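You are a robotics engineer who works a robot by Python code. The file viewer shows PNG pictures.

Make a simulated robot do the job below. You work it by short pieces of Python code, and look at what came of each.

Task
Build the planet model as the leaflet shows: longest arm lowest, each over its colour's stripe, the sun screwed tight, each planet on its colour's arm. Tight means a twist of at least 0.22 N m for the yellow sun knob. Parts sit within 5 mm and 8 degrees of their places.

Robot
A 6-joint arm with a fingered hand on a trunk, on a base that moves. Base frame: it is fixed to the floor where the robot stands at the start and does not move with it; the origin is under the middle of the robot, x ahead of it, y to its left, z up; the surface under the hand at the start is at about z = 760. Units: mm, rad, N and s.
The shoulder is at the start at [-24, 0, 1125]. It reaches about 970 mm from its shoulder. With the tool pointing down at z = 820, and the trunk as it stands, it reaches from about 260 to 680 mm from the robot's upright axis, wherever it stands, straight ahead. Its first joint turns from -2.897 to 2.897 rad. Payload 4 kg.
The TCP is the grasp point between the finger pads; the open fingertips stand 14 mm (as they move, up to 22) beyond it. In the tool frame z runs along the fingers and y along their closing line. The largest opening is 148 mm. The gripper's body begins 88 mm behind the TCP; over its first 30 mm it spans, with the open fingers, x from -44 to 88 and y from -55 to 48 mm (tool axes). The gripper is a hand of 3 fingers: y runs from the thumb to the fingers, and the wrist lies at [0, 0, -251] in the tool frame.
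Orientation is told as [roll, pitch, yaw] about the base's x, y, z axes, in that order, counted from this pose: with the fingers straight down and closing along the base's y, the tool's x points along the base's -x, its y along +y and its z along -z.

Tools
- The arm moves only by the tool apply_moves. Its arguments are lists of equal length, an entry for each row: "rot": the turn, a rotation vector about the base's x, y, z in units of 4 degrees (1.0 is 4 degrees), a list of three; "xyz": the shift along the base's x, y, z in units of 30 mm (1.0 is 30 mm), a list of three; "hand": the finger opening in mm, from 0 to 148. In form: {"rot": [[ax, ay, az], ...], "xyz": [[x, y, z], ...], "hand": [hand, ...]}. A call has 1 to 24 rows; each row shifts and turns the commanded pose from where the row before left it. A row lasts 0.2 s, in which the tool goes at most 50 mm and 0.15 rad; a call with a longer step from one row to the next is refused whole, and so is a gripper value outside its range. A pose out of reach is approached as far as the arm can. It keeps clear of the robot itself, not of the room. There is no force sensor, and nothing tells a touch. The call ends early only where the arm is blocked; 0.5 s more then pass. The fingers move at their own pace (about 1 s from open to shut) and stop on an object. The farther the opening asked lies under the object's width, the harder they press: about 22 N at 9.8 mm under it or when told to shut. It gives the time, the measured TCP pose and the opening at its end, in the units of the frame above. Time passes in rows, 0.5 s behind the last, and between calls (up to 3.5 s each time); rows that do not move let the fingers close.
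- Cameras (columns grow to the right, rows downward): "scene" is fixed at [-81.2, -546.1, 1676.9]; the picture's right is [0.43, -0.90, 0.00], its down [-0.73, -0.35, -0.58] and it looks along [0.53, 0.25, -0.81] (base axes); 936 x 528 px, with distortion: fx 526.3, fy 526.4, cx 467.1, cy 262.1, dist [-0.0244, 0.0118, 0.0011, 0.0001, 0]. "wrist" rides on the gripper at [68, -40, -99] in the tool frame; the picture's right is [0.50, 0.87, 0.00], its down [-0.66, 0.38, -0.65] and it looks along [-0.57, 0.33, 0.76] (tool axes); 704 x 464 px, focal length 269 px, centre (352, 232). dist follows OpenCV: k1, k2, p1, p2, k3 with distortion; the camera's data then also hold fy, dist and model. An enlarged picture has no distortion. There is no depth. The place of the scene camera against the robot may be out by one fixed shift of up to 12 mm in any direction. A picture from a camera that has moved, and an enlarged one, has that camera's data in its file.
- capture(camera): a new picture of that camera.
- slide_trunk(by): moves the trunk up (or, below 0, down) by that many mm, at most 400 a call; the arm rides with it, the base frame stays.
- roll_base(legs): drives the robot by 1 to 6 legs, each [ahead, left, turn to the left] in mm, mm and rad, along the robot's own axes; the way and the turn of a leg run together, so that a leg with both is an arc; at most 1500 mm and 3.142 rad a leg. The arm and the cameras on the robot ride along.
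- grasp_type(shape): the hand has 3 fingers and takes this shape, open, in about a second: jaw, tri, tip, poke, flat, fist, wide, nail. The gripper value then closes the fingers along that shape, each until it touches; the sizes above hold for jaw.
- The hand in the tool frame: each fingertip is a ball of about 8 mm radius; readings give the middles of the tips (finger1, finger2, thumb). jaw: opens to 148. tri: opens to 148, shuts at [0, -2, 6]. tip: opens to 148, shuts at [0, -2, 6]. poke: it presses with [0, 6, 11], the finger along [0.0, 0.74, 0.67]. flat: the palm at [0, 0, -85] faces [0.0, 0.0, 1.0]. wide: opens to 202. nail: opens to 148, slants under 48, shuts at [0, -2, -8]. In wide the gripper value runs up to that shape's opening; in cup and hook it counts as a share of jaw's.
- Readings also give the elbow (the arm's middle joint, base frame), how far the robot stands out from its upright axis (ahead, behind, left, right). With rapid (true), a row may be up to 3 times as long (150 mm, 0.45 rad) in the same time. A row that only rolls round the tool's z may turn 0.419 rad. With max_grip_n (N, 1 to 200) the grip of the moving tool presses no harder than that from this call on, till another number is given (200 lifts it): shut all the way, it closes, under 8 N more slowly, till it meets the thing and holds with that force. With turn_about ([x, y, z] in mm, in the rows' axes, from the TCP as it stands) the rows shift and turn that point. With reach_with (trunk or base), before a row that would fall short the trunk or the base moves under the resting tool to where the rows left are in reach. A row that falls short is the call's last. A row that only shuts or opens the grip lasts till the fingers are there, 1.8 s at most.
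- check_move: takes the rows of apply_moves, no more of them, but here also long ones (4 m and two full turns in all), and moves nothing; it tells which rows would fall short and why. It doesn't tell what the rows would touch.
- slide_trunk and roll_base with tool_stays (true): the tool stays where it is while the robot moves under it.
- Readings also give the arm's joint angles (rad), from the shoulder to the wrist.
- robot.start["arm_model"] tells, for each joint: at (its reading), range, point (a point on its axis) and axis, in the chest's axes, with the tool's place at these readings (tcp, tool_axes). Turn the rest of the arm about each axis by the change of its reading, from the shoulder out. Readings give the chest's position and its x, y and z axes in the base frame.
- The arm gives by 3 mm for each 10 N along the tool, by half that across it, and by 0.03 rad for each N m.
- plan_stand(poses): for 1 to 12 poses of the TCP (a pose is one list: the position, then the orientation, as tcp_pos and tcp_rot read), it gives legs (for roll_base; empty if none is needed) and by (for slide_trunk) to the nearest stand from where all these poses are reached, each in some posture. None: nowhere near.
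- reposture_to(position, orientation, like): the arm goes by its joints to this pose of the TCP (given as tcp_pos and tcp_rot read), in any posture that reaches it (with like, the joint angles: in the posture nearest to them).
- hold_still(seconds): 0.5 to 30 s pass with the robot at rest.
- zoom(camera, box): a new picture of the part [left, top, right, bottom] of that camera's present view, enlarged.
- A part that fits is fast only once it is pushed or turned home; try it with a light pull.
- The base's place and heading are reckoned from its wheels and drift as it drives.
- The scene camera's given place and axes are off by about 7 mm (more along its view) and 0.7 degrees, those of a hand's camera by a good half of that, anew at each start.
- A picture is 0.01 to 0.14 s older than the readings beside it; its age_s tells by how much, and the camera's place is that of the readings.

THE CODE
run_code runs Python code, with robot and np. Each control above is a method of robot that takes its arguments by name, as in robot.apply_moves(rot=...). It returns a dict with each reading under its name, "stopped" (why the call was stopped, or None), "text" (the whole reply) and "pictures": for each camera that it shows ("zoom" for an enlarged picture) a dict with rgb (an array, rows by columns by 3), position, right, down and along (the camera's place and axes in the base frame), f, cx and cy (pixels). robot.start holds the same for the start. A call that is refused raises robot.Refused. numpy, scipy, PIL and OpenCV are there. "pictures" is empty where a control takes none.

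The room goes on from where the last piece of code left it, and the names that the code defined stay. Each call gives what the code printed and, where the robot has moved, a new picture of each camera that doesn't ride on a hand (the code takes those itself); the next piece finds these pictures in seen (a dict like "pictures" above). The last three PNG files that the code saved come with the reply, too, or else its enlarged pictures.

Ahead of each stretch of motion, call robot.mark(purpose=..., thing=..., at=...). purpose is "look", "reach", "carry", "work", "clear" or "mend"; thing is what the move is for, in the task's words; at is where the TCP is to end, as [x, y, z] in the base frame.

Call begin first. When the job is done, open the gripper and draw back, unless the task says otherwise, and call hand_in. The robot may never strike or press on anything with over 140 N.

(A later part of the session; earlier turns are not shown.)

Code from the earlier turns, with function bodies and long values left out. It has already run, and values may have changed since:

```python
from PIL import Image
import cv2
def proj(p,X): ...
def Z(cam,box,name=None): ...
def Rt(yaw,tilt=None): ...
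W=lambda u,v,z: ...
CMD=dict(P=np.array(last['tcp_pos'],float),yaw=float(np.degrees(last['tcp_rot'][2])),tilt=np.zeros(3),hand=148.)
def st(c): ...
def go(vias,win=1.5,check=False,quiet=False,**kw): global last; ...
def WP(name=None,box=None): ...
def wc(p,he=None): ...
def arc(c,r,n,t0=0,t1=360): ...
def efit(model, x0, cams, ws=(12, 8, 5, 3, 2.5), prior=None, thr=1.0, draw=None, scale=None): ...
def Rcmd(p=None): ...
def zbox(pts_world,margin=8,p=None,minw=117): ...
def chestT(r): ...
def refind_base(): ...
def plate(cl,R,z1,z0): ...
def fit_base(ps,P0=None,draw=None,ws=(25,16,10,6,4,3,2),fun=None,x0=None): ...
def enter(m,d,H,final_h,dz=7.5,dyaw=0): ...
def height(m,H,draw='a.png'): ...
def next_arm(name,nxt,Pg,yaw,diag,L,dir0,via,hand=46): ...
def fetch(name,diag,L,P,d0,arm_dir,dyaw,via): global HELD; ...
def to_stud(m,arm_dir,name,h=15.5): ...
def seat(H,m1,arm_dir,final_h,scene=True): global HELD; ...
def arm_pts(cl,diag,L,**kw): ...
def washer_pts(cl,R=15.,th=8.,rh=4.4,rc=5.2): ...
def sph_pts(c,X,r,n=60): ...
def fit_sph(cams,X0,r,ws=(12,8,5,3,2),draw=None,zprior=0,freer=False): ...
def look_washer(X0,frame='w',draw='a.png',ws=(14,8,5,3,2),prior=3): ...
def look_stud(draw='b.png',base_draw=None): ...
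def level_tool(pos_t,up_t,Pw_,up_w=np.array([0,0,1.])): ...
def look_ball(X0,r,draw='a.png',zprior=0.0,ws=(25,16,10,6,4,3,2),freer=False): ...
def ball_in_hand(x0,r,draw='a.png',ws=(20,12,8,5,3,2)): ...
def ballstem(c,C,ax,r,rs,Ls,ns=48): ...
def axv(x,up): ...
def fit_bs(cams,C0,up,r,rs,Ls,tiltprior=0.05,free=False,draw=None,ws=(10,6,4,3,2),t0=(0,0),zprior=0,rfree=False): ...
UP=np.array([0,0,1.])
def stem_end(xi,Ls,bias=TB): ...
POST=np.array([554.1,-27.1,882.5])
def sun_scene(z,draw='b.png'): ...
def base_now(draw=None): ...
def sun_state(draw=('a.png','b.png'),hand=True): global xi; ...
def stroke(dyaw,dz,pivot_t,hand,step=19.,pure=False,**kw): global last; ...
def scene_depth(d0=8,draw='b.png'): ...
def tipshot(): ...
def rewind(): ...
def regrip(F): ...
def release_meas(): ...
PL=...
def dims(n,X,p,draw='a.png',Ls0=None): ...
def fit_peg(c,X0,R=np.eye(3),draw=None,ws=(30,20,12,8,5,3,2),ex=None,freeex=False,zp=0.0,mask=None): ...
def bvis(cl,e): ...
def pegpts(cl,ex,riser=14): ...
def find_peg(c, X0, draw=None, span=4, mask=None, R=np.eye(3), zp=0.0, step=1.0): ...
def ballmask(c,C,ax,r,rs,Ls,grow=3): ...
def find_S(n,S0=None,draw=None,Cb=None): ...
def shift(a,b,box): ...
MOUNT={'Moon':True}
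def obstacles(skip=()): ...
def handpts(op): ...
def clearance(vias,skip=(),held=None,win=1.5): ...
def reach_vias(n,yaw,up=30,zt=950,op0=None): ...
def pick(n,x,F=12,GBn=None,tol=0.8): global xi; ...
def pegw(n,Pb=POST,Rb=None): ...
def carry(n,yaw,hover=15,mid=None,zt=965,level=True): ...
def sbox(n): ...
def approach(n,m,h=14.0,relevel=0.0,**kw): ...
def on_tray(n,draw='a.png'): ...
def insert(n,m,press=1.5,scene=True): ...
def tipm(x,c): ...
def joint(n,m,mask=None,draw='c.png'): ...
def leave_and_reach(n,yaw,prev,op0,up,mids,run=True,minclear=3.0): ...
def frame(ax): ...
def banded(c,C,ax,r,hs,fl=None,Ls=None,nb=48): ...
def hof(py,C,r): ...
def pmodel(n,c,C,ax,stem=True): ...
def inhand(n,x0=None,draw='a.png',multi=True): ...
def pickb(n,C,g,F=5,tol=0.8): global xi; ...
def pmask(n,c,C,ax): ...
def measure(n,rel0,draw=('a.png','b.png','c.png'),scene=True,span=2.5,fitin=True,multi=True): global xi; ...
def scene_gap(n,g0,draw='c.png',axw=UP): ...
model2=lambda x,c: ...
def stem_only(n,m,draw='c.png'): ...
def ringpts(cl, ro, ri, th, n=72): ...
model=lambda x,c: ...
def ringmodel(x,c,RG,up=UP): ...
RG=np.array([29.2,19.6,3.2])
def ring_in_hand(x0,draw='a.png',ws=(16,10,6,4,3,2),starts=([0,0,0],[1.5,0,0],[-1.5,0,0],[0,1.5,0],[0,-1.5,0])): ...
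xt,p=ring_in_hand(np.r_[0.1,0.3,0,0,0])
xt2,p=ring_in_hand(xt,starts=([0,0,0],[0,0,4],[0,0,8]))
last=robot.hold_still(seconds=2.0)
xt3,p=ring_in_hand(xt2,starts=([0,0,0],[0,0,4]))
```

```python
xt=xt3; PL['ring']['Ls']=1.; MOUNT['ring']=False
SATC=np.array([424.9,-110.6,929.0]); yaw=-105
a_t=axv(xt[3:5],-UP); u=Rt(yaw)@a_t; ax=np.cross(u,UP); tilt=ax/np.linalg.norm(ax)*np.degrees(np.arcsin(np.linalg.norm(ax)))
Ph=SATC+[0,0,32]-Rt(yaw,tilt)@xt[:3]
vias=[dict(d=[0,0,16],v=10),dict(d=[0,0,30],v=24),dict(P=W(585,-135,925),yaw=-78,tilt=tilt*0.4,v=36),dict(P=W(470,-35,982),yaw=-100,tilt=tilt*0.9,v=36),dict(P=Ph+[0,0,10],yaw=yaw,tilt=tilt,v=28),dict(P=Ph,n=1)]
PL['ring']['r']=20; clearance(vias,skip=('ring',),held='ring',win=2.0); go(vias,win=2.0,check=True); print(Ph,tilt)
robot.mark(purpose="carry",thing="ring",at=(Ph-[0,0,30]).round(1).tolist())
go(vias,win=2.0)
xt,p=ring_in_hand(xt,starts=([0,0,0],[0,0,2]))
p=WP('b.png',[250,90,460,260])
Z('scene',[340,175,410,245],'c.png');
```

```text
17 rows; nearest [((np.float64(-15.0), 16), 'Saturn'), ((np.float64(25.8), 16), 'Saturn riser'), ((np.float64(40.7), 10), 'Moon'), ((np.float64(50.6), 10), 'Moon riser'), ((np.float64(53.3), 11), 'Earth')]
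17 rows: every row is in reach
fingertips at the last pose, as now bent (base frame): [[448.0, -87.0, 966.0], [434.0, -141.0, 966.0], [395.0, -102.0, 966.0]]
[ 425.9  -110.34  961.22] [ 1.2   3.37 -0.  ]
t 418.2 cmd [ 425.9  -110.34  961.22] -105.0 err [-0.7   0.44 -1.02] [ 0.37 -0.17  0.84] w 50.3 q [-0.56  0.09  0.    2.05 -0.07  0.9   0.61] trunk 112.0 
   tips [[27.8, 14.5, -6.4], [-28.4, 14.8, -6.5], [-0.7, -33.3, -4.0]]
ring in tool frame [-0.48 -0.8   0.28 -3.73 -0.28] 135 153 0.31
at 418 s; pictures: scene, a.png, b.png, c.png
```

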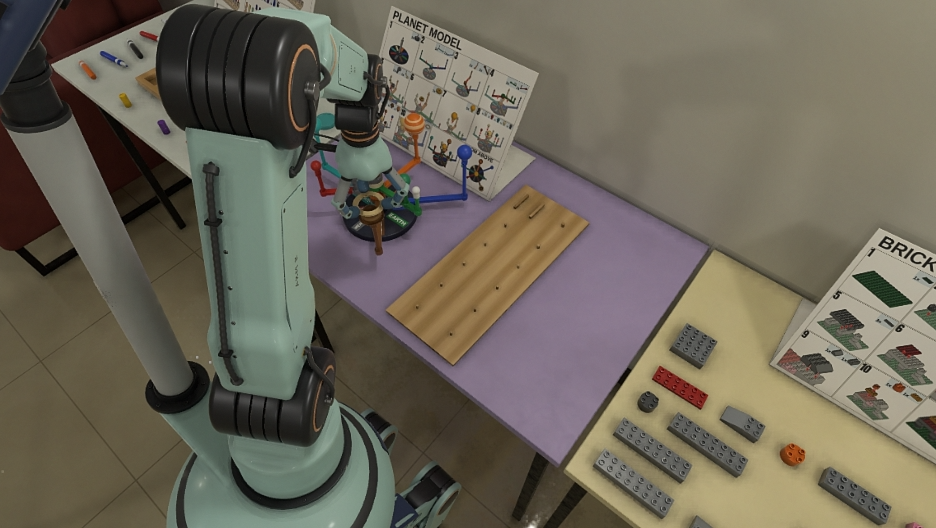

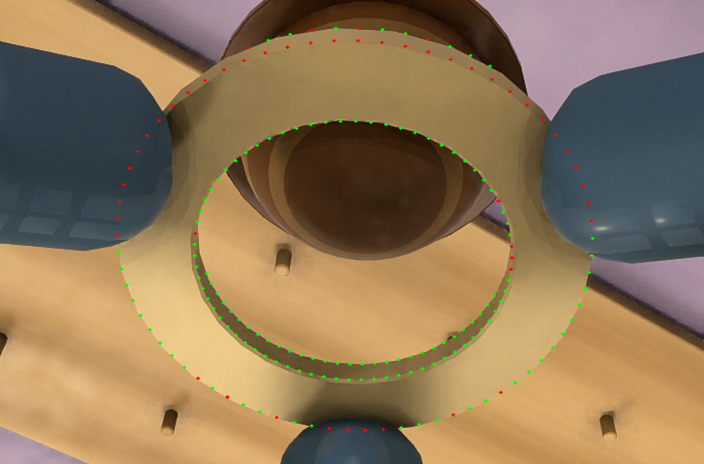

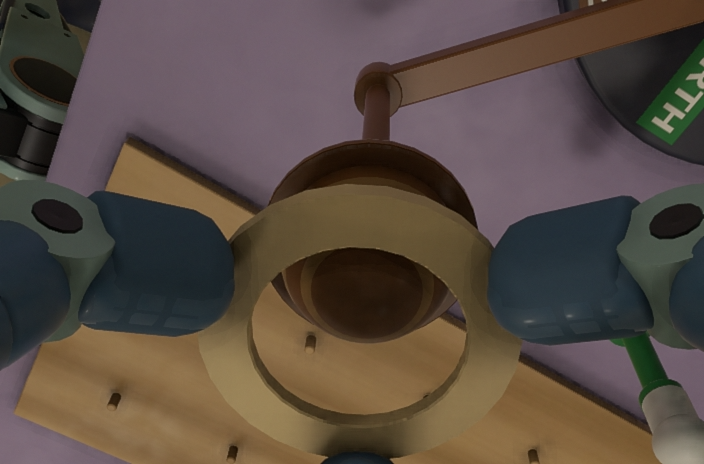

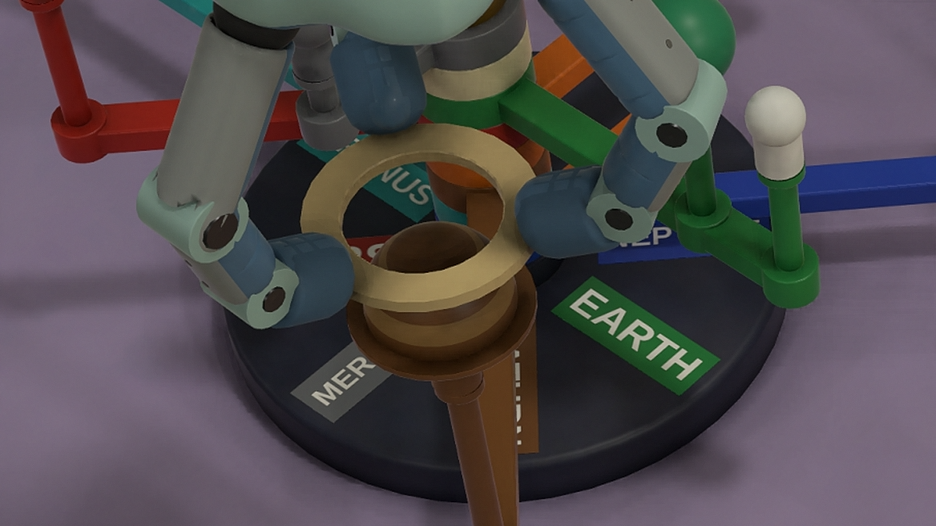

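```python
def ringmask(c,C,ax,grow=4):
    R=frame(ax); m=np.zeros(c['rgb'].shape[:2],np.uint8)
    o=np.vstack([arc([0,0,z],RG[0],72)[0] for z in (0,-RG[2])])@R.T+C; cv2.fillConvexPoly(m,cv2.convexHull(proj(c,o).astype(np.int32)),1)
    hs=[]
    for z in (0,-RG[2]):
        h=np.zeros_like(m); cv2.fillConvexPoly(h,cv2.convexHull(proj(c,arc([0,0,z],RG[1],72)[0]@R.T+C).astype(np.int32)),1); hs.append(h)
    m[(hs[0]&hs[1])>0]=0; return cv2.dilate(m,np.ones((2*grow+1,2*grow+1),np.uint8))>0
def ring_vs_saturn(rel0):
    global xt
    xt,p=ring_in_hand(xt,None,starts=([0,0,0],)); Cr=CMD['P']+Rcmd()@xt[:3]; axw=Rcmd()@axv(xt[3:5],-UP); X0=Cr-rel0
    p=WP(None,zbox(np.vstack([arc(X0,25,24)[0],arc(Cr,30,24)[0]]),margin=4)); c=wc(p); c['mask']=ringmask(c,Cr,axw)
    model=lambda x,c: pmodel('Saturn',c,x[:3],UP,stem=False)
    res=[efit(model,X0+o,[c],ws=(12,8,5,3,2),thr=0.4) for o in ([0,0,0],[2,0,0],[-2,0,0],[0,2,0],[0,-2,0])]; x=max(res,key=lambda q:q[1]['inl'])[0]
    x,info=efit(model,x,[c],ws=(2,),thr=0.4,draw=['a.png']); relw=Cr-x; rw=x-c['position']; rw/=np.linalg.norm(rw)
    print('wrist: ring top - Saturn centre',relw,info['inl'],info['n'],'Saturn',x,'ring axis deg',np.degrees(axw[:2]))
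    c=dict(Z('scene',[345,180,400,240])); S=PL['Saturn']['S']+[0,0,30.8]
    c['mask']=ringmask(c,S+relw,axw,7); xs,i1=efit(lambda x,c: pmodel('Saturn',c,np.r_[x,S[2]],UP),S[:2],[c],ws=(8,5,3,2),thr=0.4,draw=['b.png']); S=np.r_[xs,S[2]]; del c['mask']
    def rm(x,c):
        R=frame(axw); C=S+np.r_[x,relw[2]]; P,T,v=ringpts(R.T@(c['position']-C),*RG); return P@R.T+C,T@R.T,v
    xr,i2=efit(rm,relw[:2],[c],ws=(10,6,4,3,2),draw=['c.png']); rs0=np.r_[xr,relw[2]]; rs_=S+rs0-c['position']; rs_/=np.linalg.norm(rs_)
    t=np.linalg.lstsq(np.c_[-rw,-rs_],rs0-relw,rcond=None)[0]; a=relw-rw*t[0]; b=rs0+rs_*t[1]
    print('scene',rs0,i1['inl'],i1['n'],i2['inl'],i2['n'],'joint',a,b,t); return 0.6*a+0.4*b
rel=ring_vs_saturn(np.array([-1.5,0,32.]))
```

```text
ring in tool frame [-0.5  -0.79  0.31 -3.74 -0.3 ] 140 157 0.34
wrist: ring top - Saturn centre [-0.93 -0.45 32.81] 108 113 Saturn [ 425.93 -110.16  928.15] ring axis deg [-0.17  0.06]
scene [-1.07 -0.81 32.81] 109 135 118 142 joint [-0.89 -0.62 32.51] [-0.86 -0.63 32.52] [-0.35  0.4 ]
at 418 s; pictures: a.png, b.png, c.png
```

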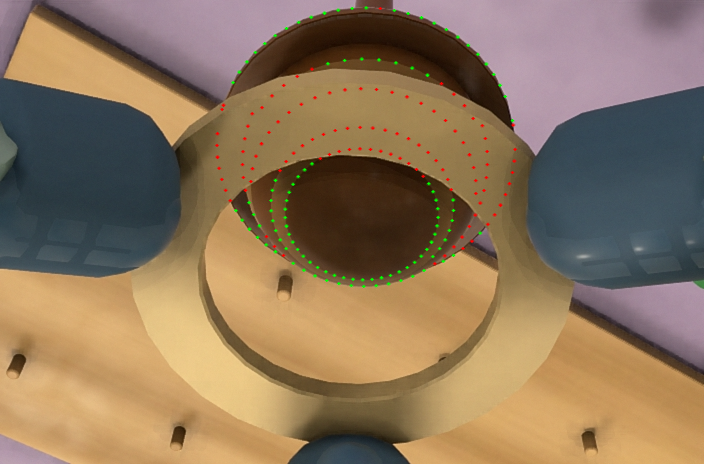

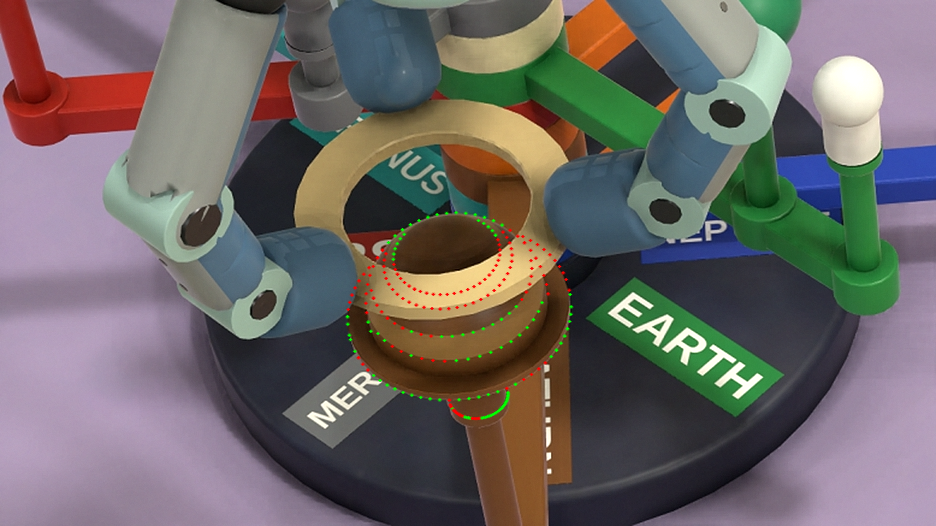

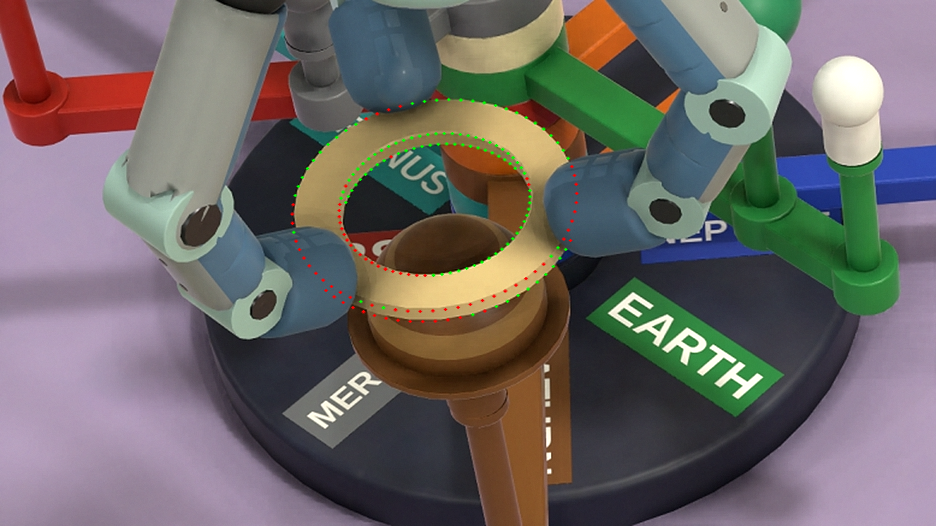

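```python
go([dict(d=np.array([0,0,11.5])-rel,v=8)],win=0.8)
rel=ring_vs_saturn(np.array([0,0,11.5]))
```

```text
t 419.5 cmd [ 426.79 -109.71  940.21] -105.0 err [-0.59  1.01 -1.51] [ 0.37 -0.17  0.84] w 50.3 q [-0.55  0.12  0.    2.07 -0.07  0.84  0.61] trunk 112.0 
   tips [[27.8, 14.5, -6.4], [-28.4, 14.8, -6.5], [-0.7, -33.3, -4.0]]
ring in tool frame [-0.53 -0.76  0.35 -3.76 -0.4 ] 142 156 0.3
wrist: ring top - Saturn centre [-0.03 -0.14 11.8 ] 122 125 Saturn [ 425.92 -109.88  928.1 ] ring axis deg [-0.16  0.16]
scene [-0.29  0.13 11.8 ] 129 149 124 155 joint [-0.06 -0.02 11.98] [-0.33  0.1  11.86] [ 0.21 -0.08]
at 419 s; pictures: scene, a.png, b.png, c.png
```

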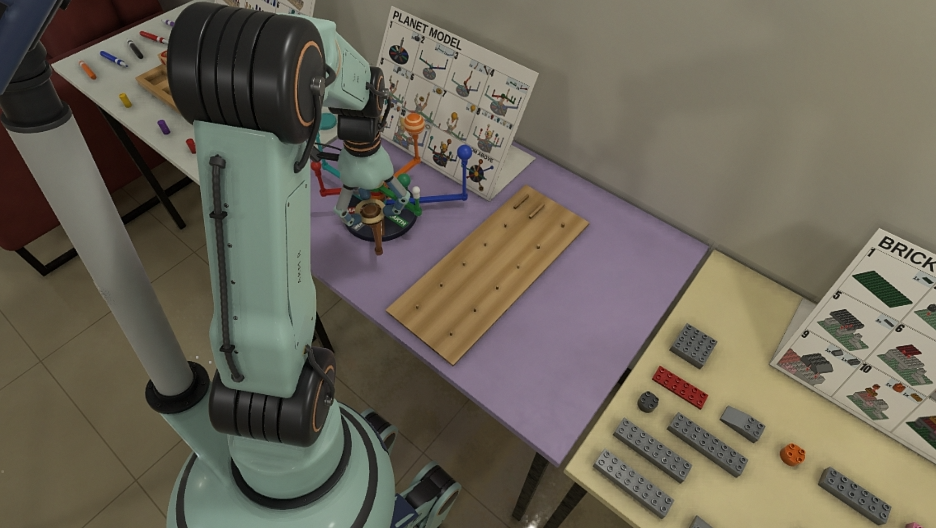

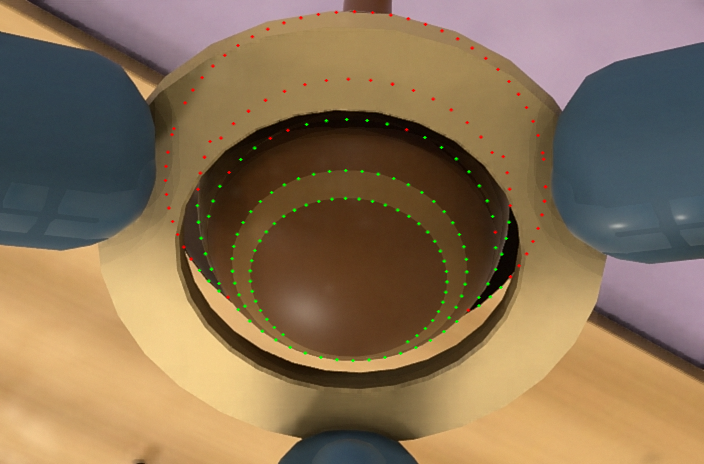

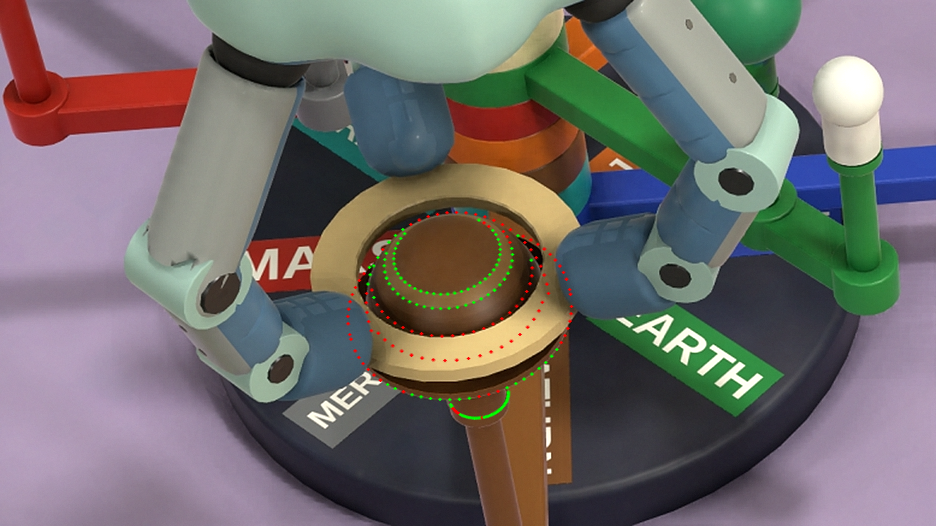

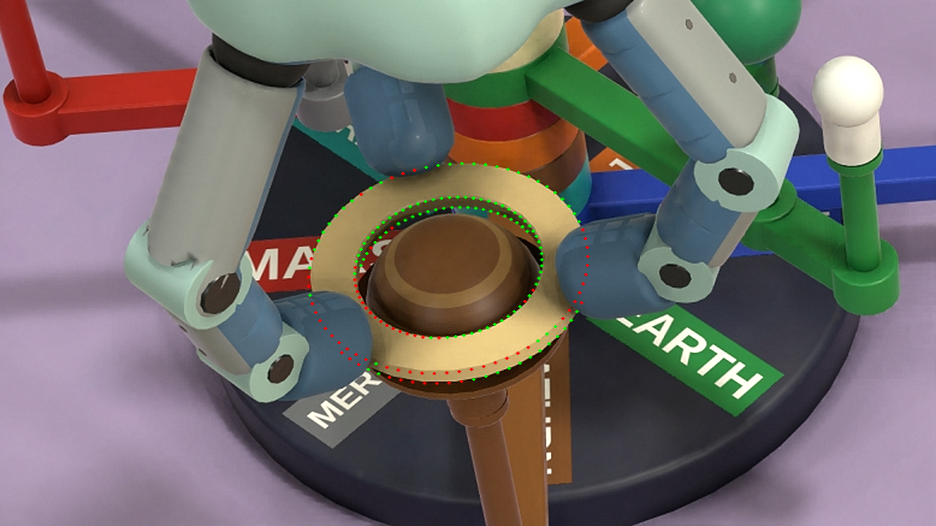

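```python
robot.mark(purpose="carry",thing="ring",at=(CMD['P']+np.array([0,0,1.9])-rel).round(1).tolist())
go([dict(d=np.array([0,0,1.9])-rel,v=4)],win=0.6)
rel=ring_vs_saturn(np.array([0,0,1.9]))
```

```text
t 420.6 cmd [ 426.95 -109.73  930.18] -105.0 err [-0.35  1.23 -2.18] [ 0.43 -0.18  0.84] w 50.3 q [-0.55  0.14  0.    2.08 -0.07  0.82  0.61] trunk 112.0 
   tips [[27.8, 14.5, -6.4], [-28.4, 14.8, -6.5], [-0.7, -33.3, -4.0]]
ring in tool frame [-0.24 -1.32 -0.46 -4.16  0.75] 80 108 0.66
wrist: ring top - Saturn centre [0.01 0.92 2.56] 85 85 Saturn [ 425.63 -110.56  928.16] ring axis deg [-0.84 -0.85]
scene [-0.01  0.49  2.56] 93 93 64 102 joint [0.05 0.69 2.24] [0.17 0.64 2.29] [-0.39  0.36]
at 421 s; pictures: scene, a.png, b.png, c.png
```

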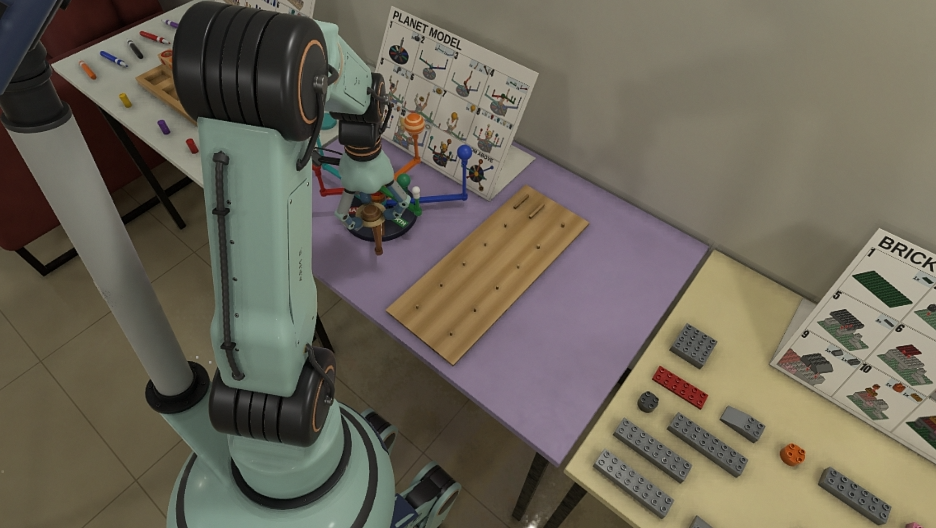

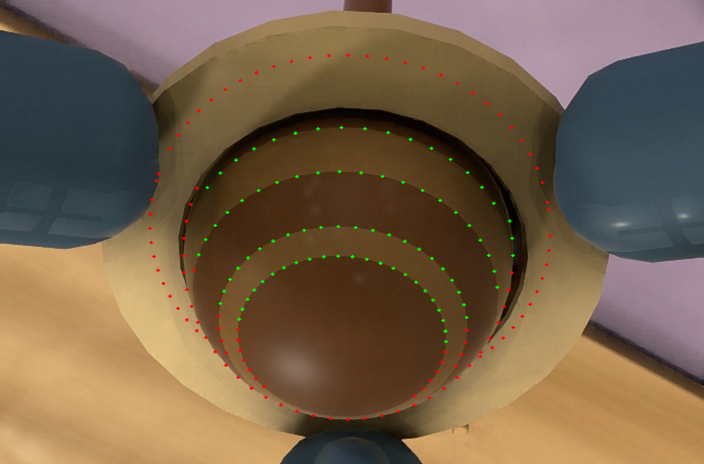

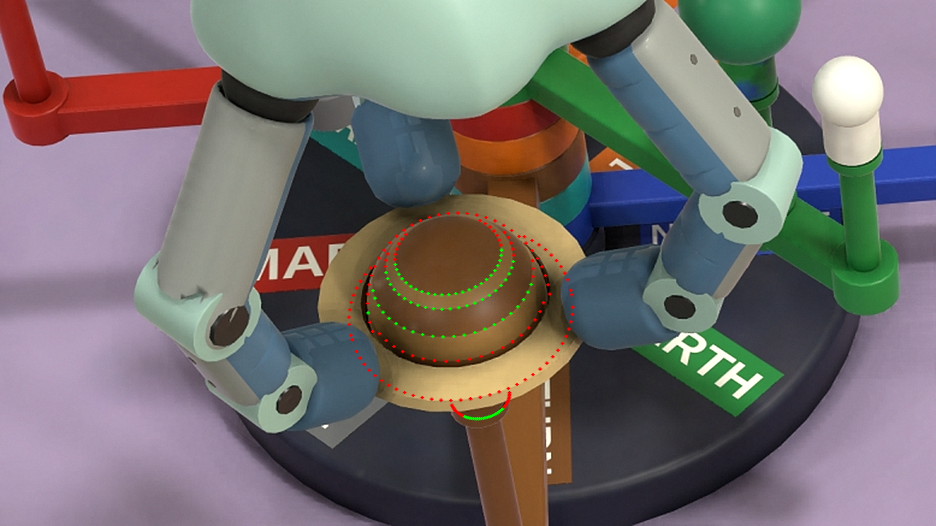

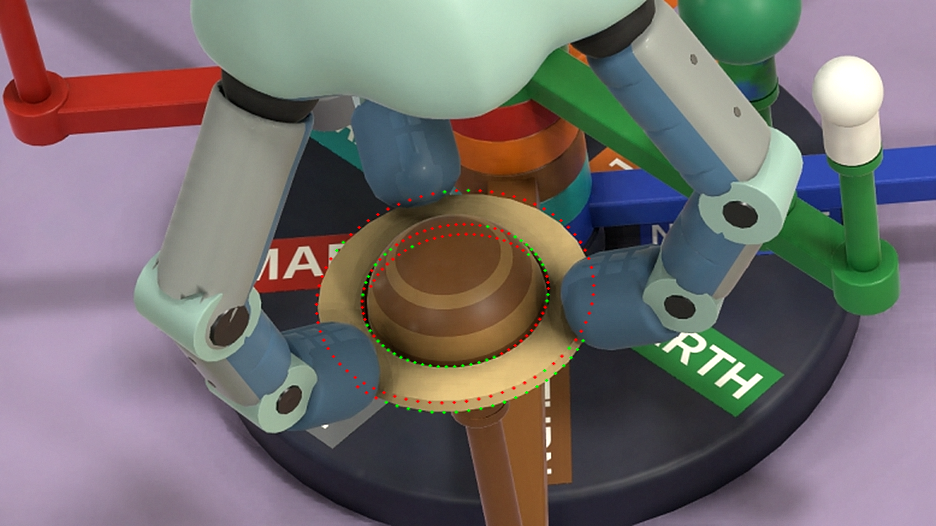

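```python
robot.mark(purpose="clear",thing="ring",at=(CMD['P']+[0,0,2]).round(1).tolist())
CMD['hand']=80.
go([dict(d=[0,0,1.5],n=1),dict(n=1.99)],win=0.01,max_grip_n=200)
WP('a.png',[250,100,460,270])
Z('scene',[345,180,400,240],'b.png');
```

```text
t 421.7 cmd [ 426.95 -109.73  931.68] -105.0 err [ 0.55 -0.47 -0.48] [ 0.43 -0.18  0.84] w 94.8 q [-0.55  0.14  0.    2.08 -0.07  0.82  0.61] trunk 112.0 
   tips [[41.5, 22.6, 5.8], [-40.9, 23.1, 6.4], [0.6, -47.9, 6.5]]
at 422 s; pictures: scene, a.png, b.png
```

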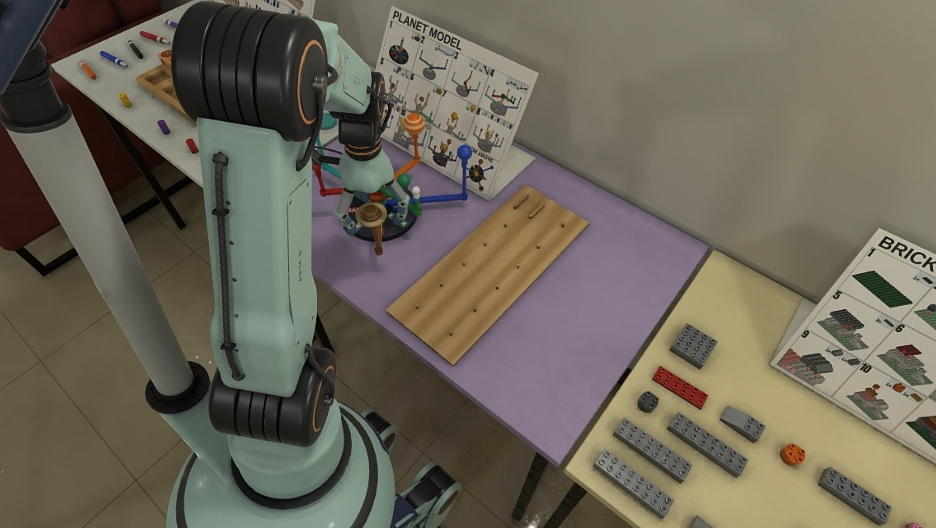

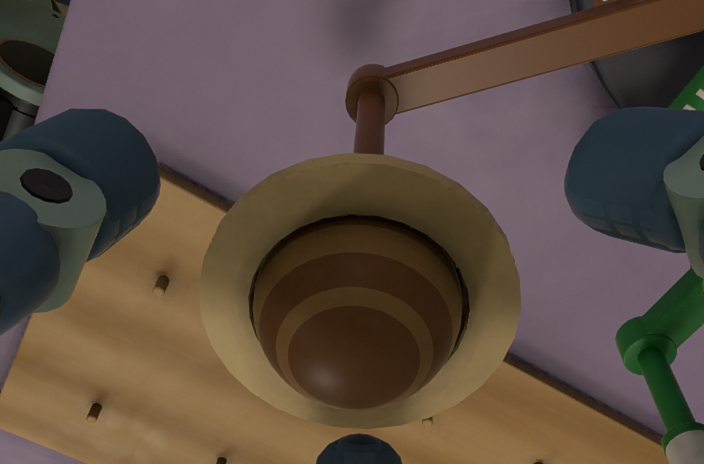

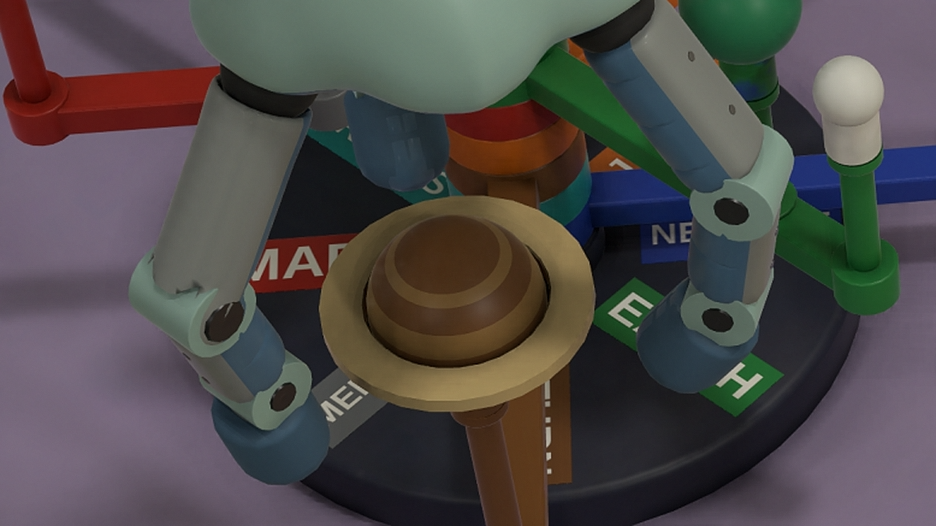

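```python
Pe=W(360,200,1070)
vias=[dict(d=[0,0,70],v=28),dict(P=W(410,60,1045),tilt=[0,0,0],hand=120),dict(P=Pe,hand=148,yaw=-90)]
clearance(vias,skip=('ring',)); go(vias,check=True)
robot.mark(purpose="clear",thing="planet model",at=Pe.round(1).tolist())
go(vias)
Z('scene',[285,95,505,275],'a.png')
WP('b.png');
```

```text
10 rows; nearest [((np.float64(13.9), 0), 'Saturn'), ((np.float64(39.4), 0), 'Saturn riser'), ((np.float64(39.4), 0), 'ring riser'), ((np.float64(47.7), 0), 'Mercury'), ((np.float64(56.1), 0), 'sun')]
10 rows: every row is in reach
fingertips at the last pose, as now bent (base frame): [[422.0, 145.0, 1063.0], [424.0, 63.0, 1062.0], [351.0, 104.0, 1062.0]]
t 424.3 cmd [ 398.58  103.61 1070.  ] -90.0 err [ 0.02  1.79 -1.  ] [-0.11 -0.06  0.62] w 147.4 q [-1.08  0.22  0.    1.6  -0.17  1.24  0.9 ] trunk 112.0 
   tips [[71.2, 40.6, 6.0], [-71.5, 40.5, 5.5], [-0.5, -81.8, 6.6]]
at 424 s; pictures: scene, a.png, b.png
```

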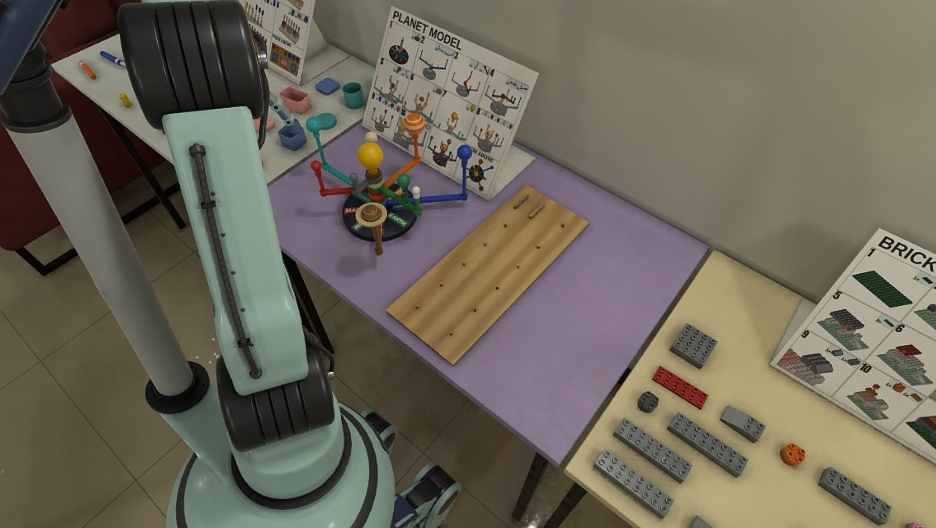

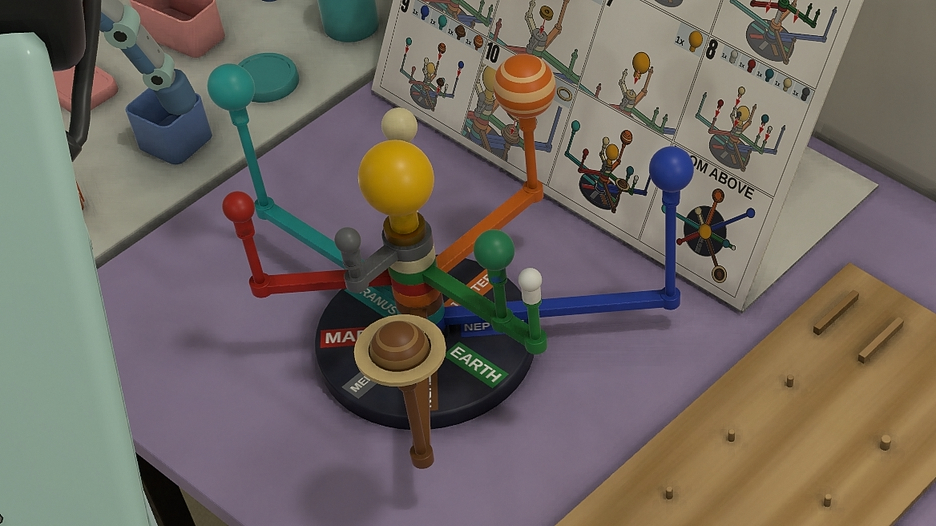

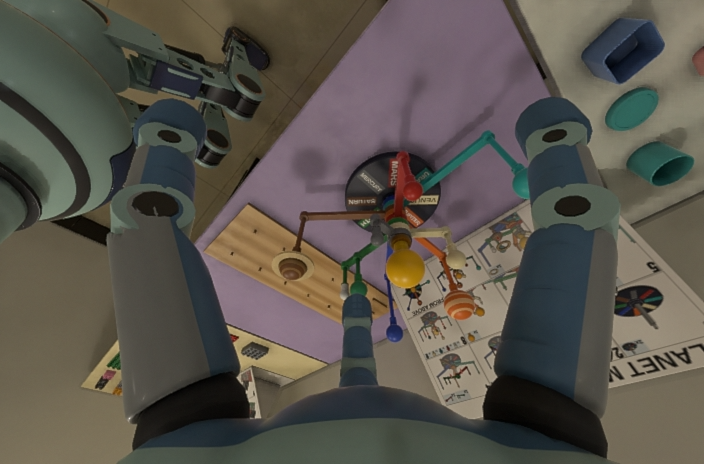

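```python
sc=seen['scene']; tiles=[]
for n in ['Mercury','Earth','Moon','Mars','Jupiter','Saturn','Uranus','Neptune']:
    a=proj(sc,PL[n]['S']+[0,0,16])[0]; z=Z('scene',[a[0]-30,a[1]-17,a[0]+30,a[1]+17]); t=z['rgb'][:,234:702]; tiles.append(cv2.resize(t,(312,352),interpolation=cv2.INTER_AREA))
Image.fromarray(np.clip(np.vstack([np.hstack(tiles[:4]),np.hstack(tiles[4:])])*1.3,0,255).astype(np.uint8)).save('a.png')
c=wc(dict(f=269.3,cx=352.,cy=232.,rgb=None,cmd=st(CMD)))
WP('b.png',zbox([pegw('Venus'),pegw('Mercury'),POST+[0,0,70],POST-[0,0,30]],margin=10))
d,zs=scene_depth(12.3,None)
Z('scene',[425,135,505,195],'c.png');
```

```text
scene depth 12.19 side -0.09 105 117
at 424 s; pictures: a.png, b.png, c.png
```

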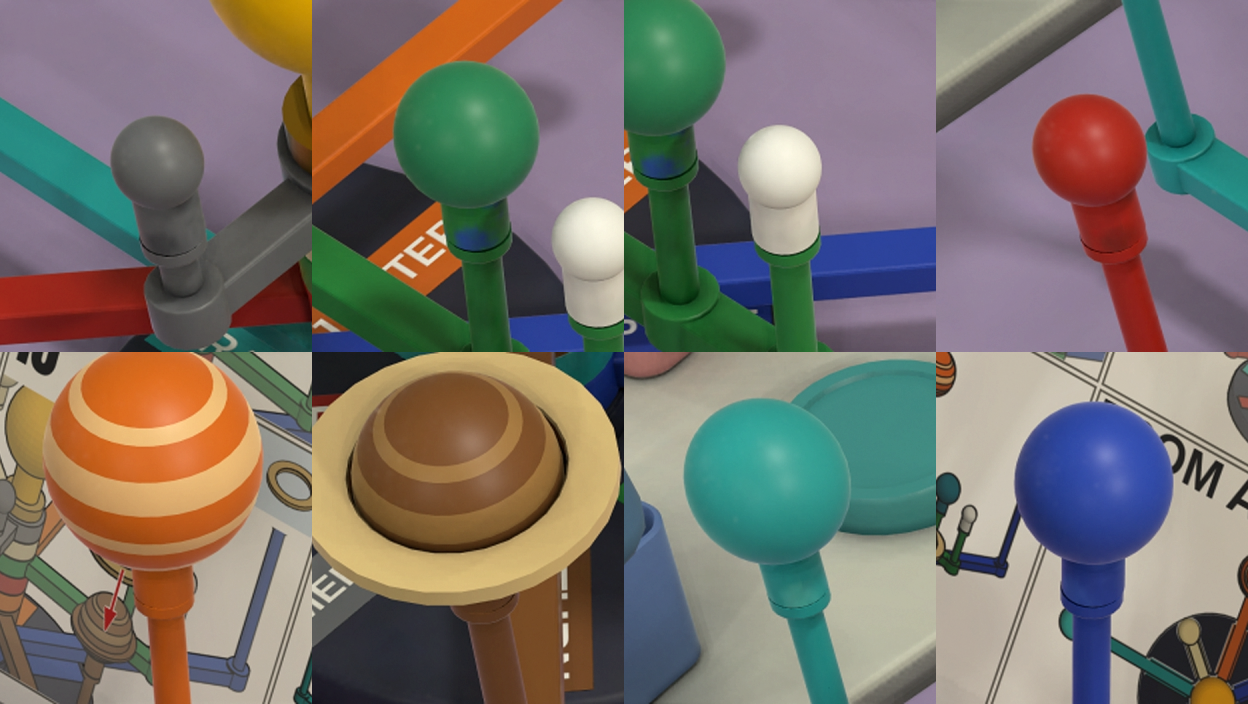

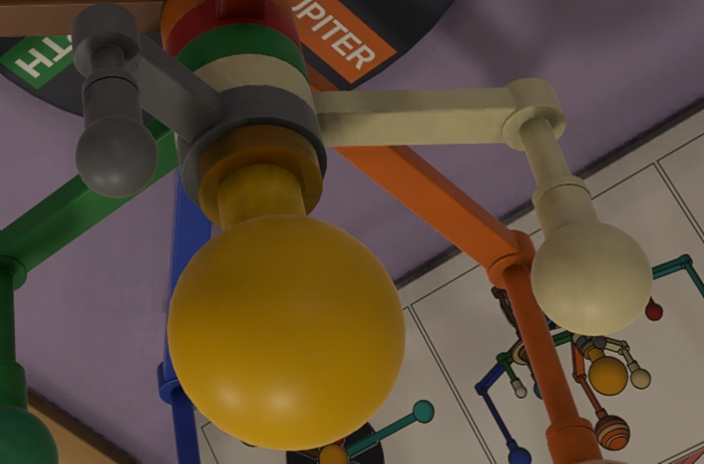

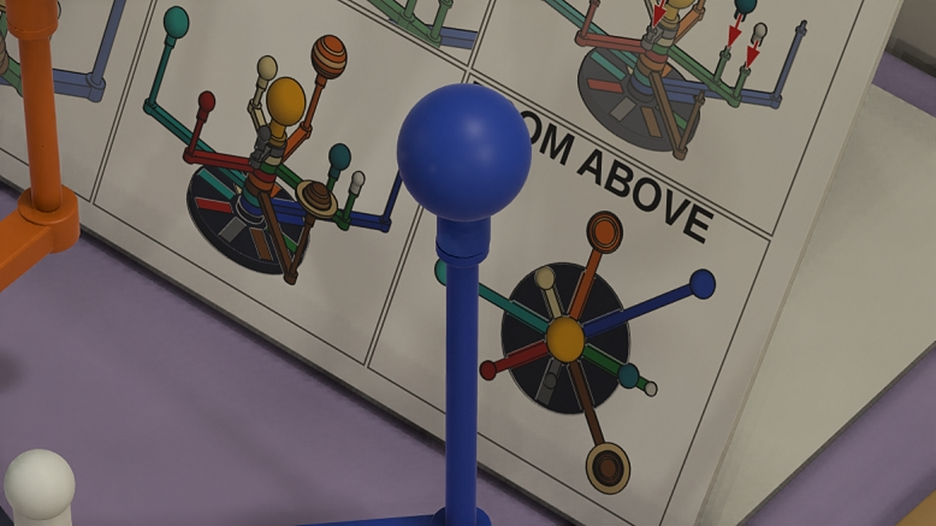

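Request:
hand_in()

```text
Handed in.
```

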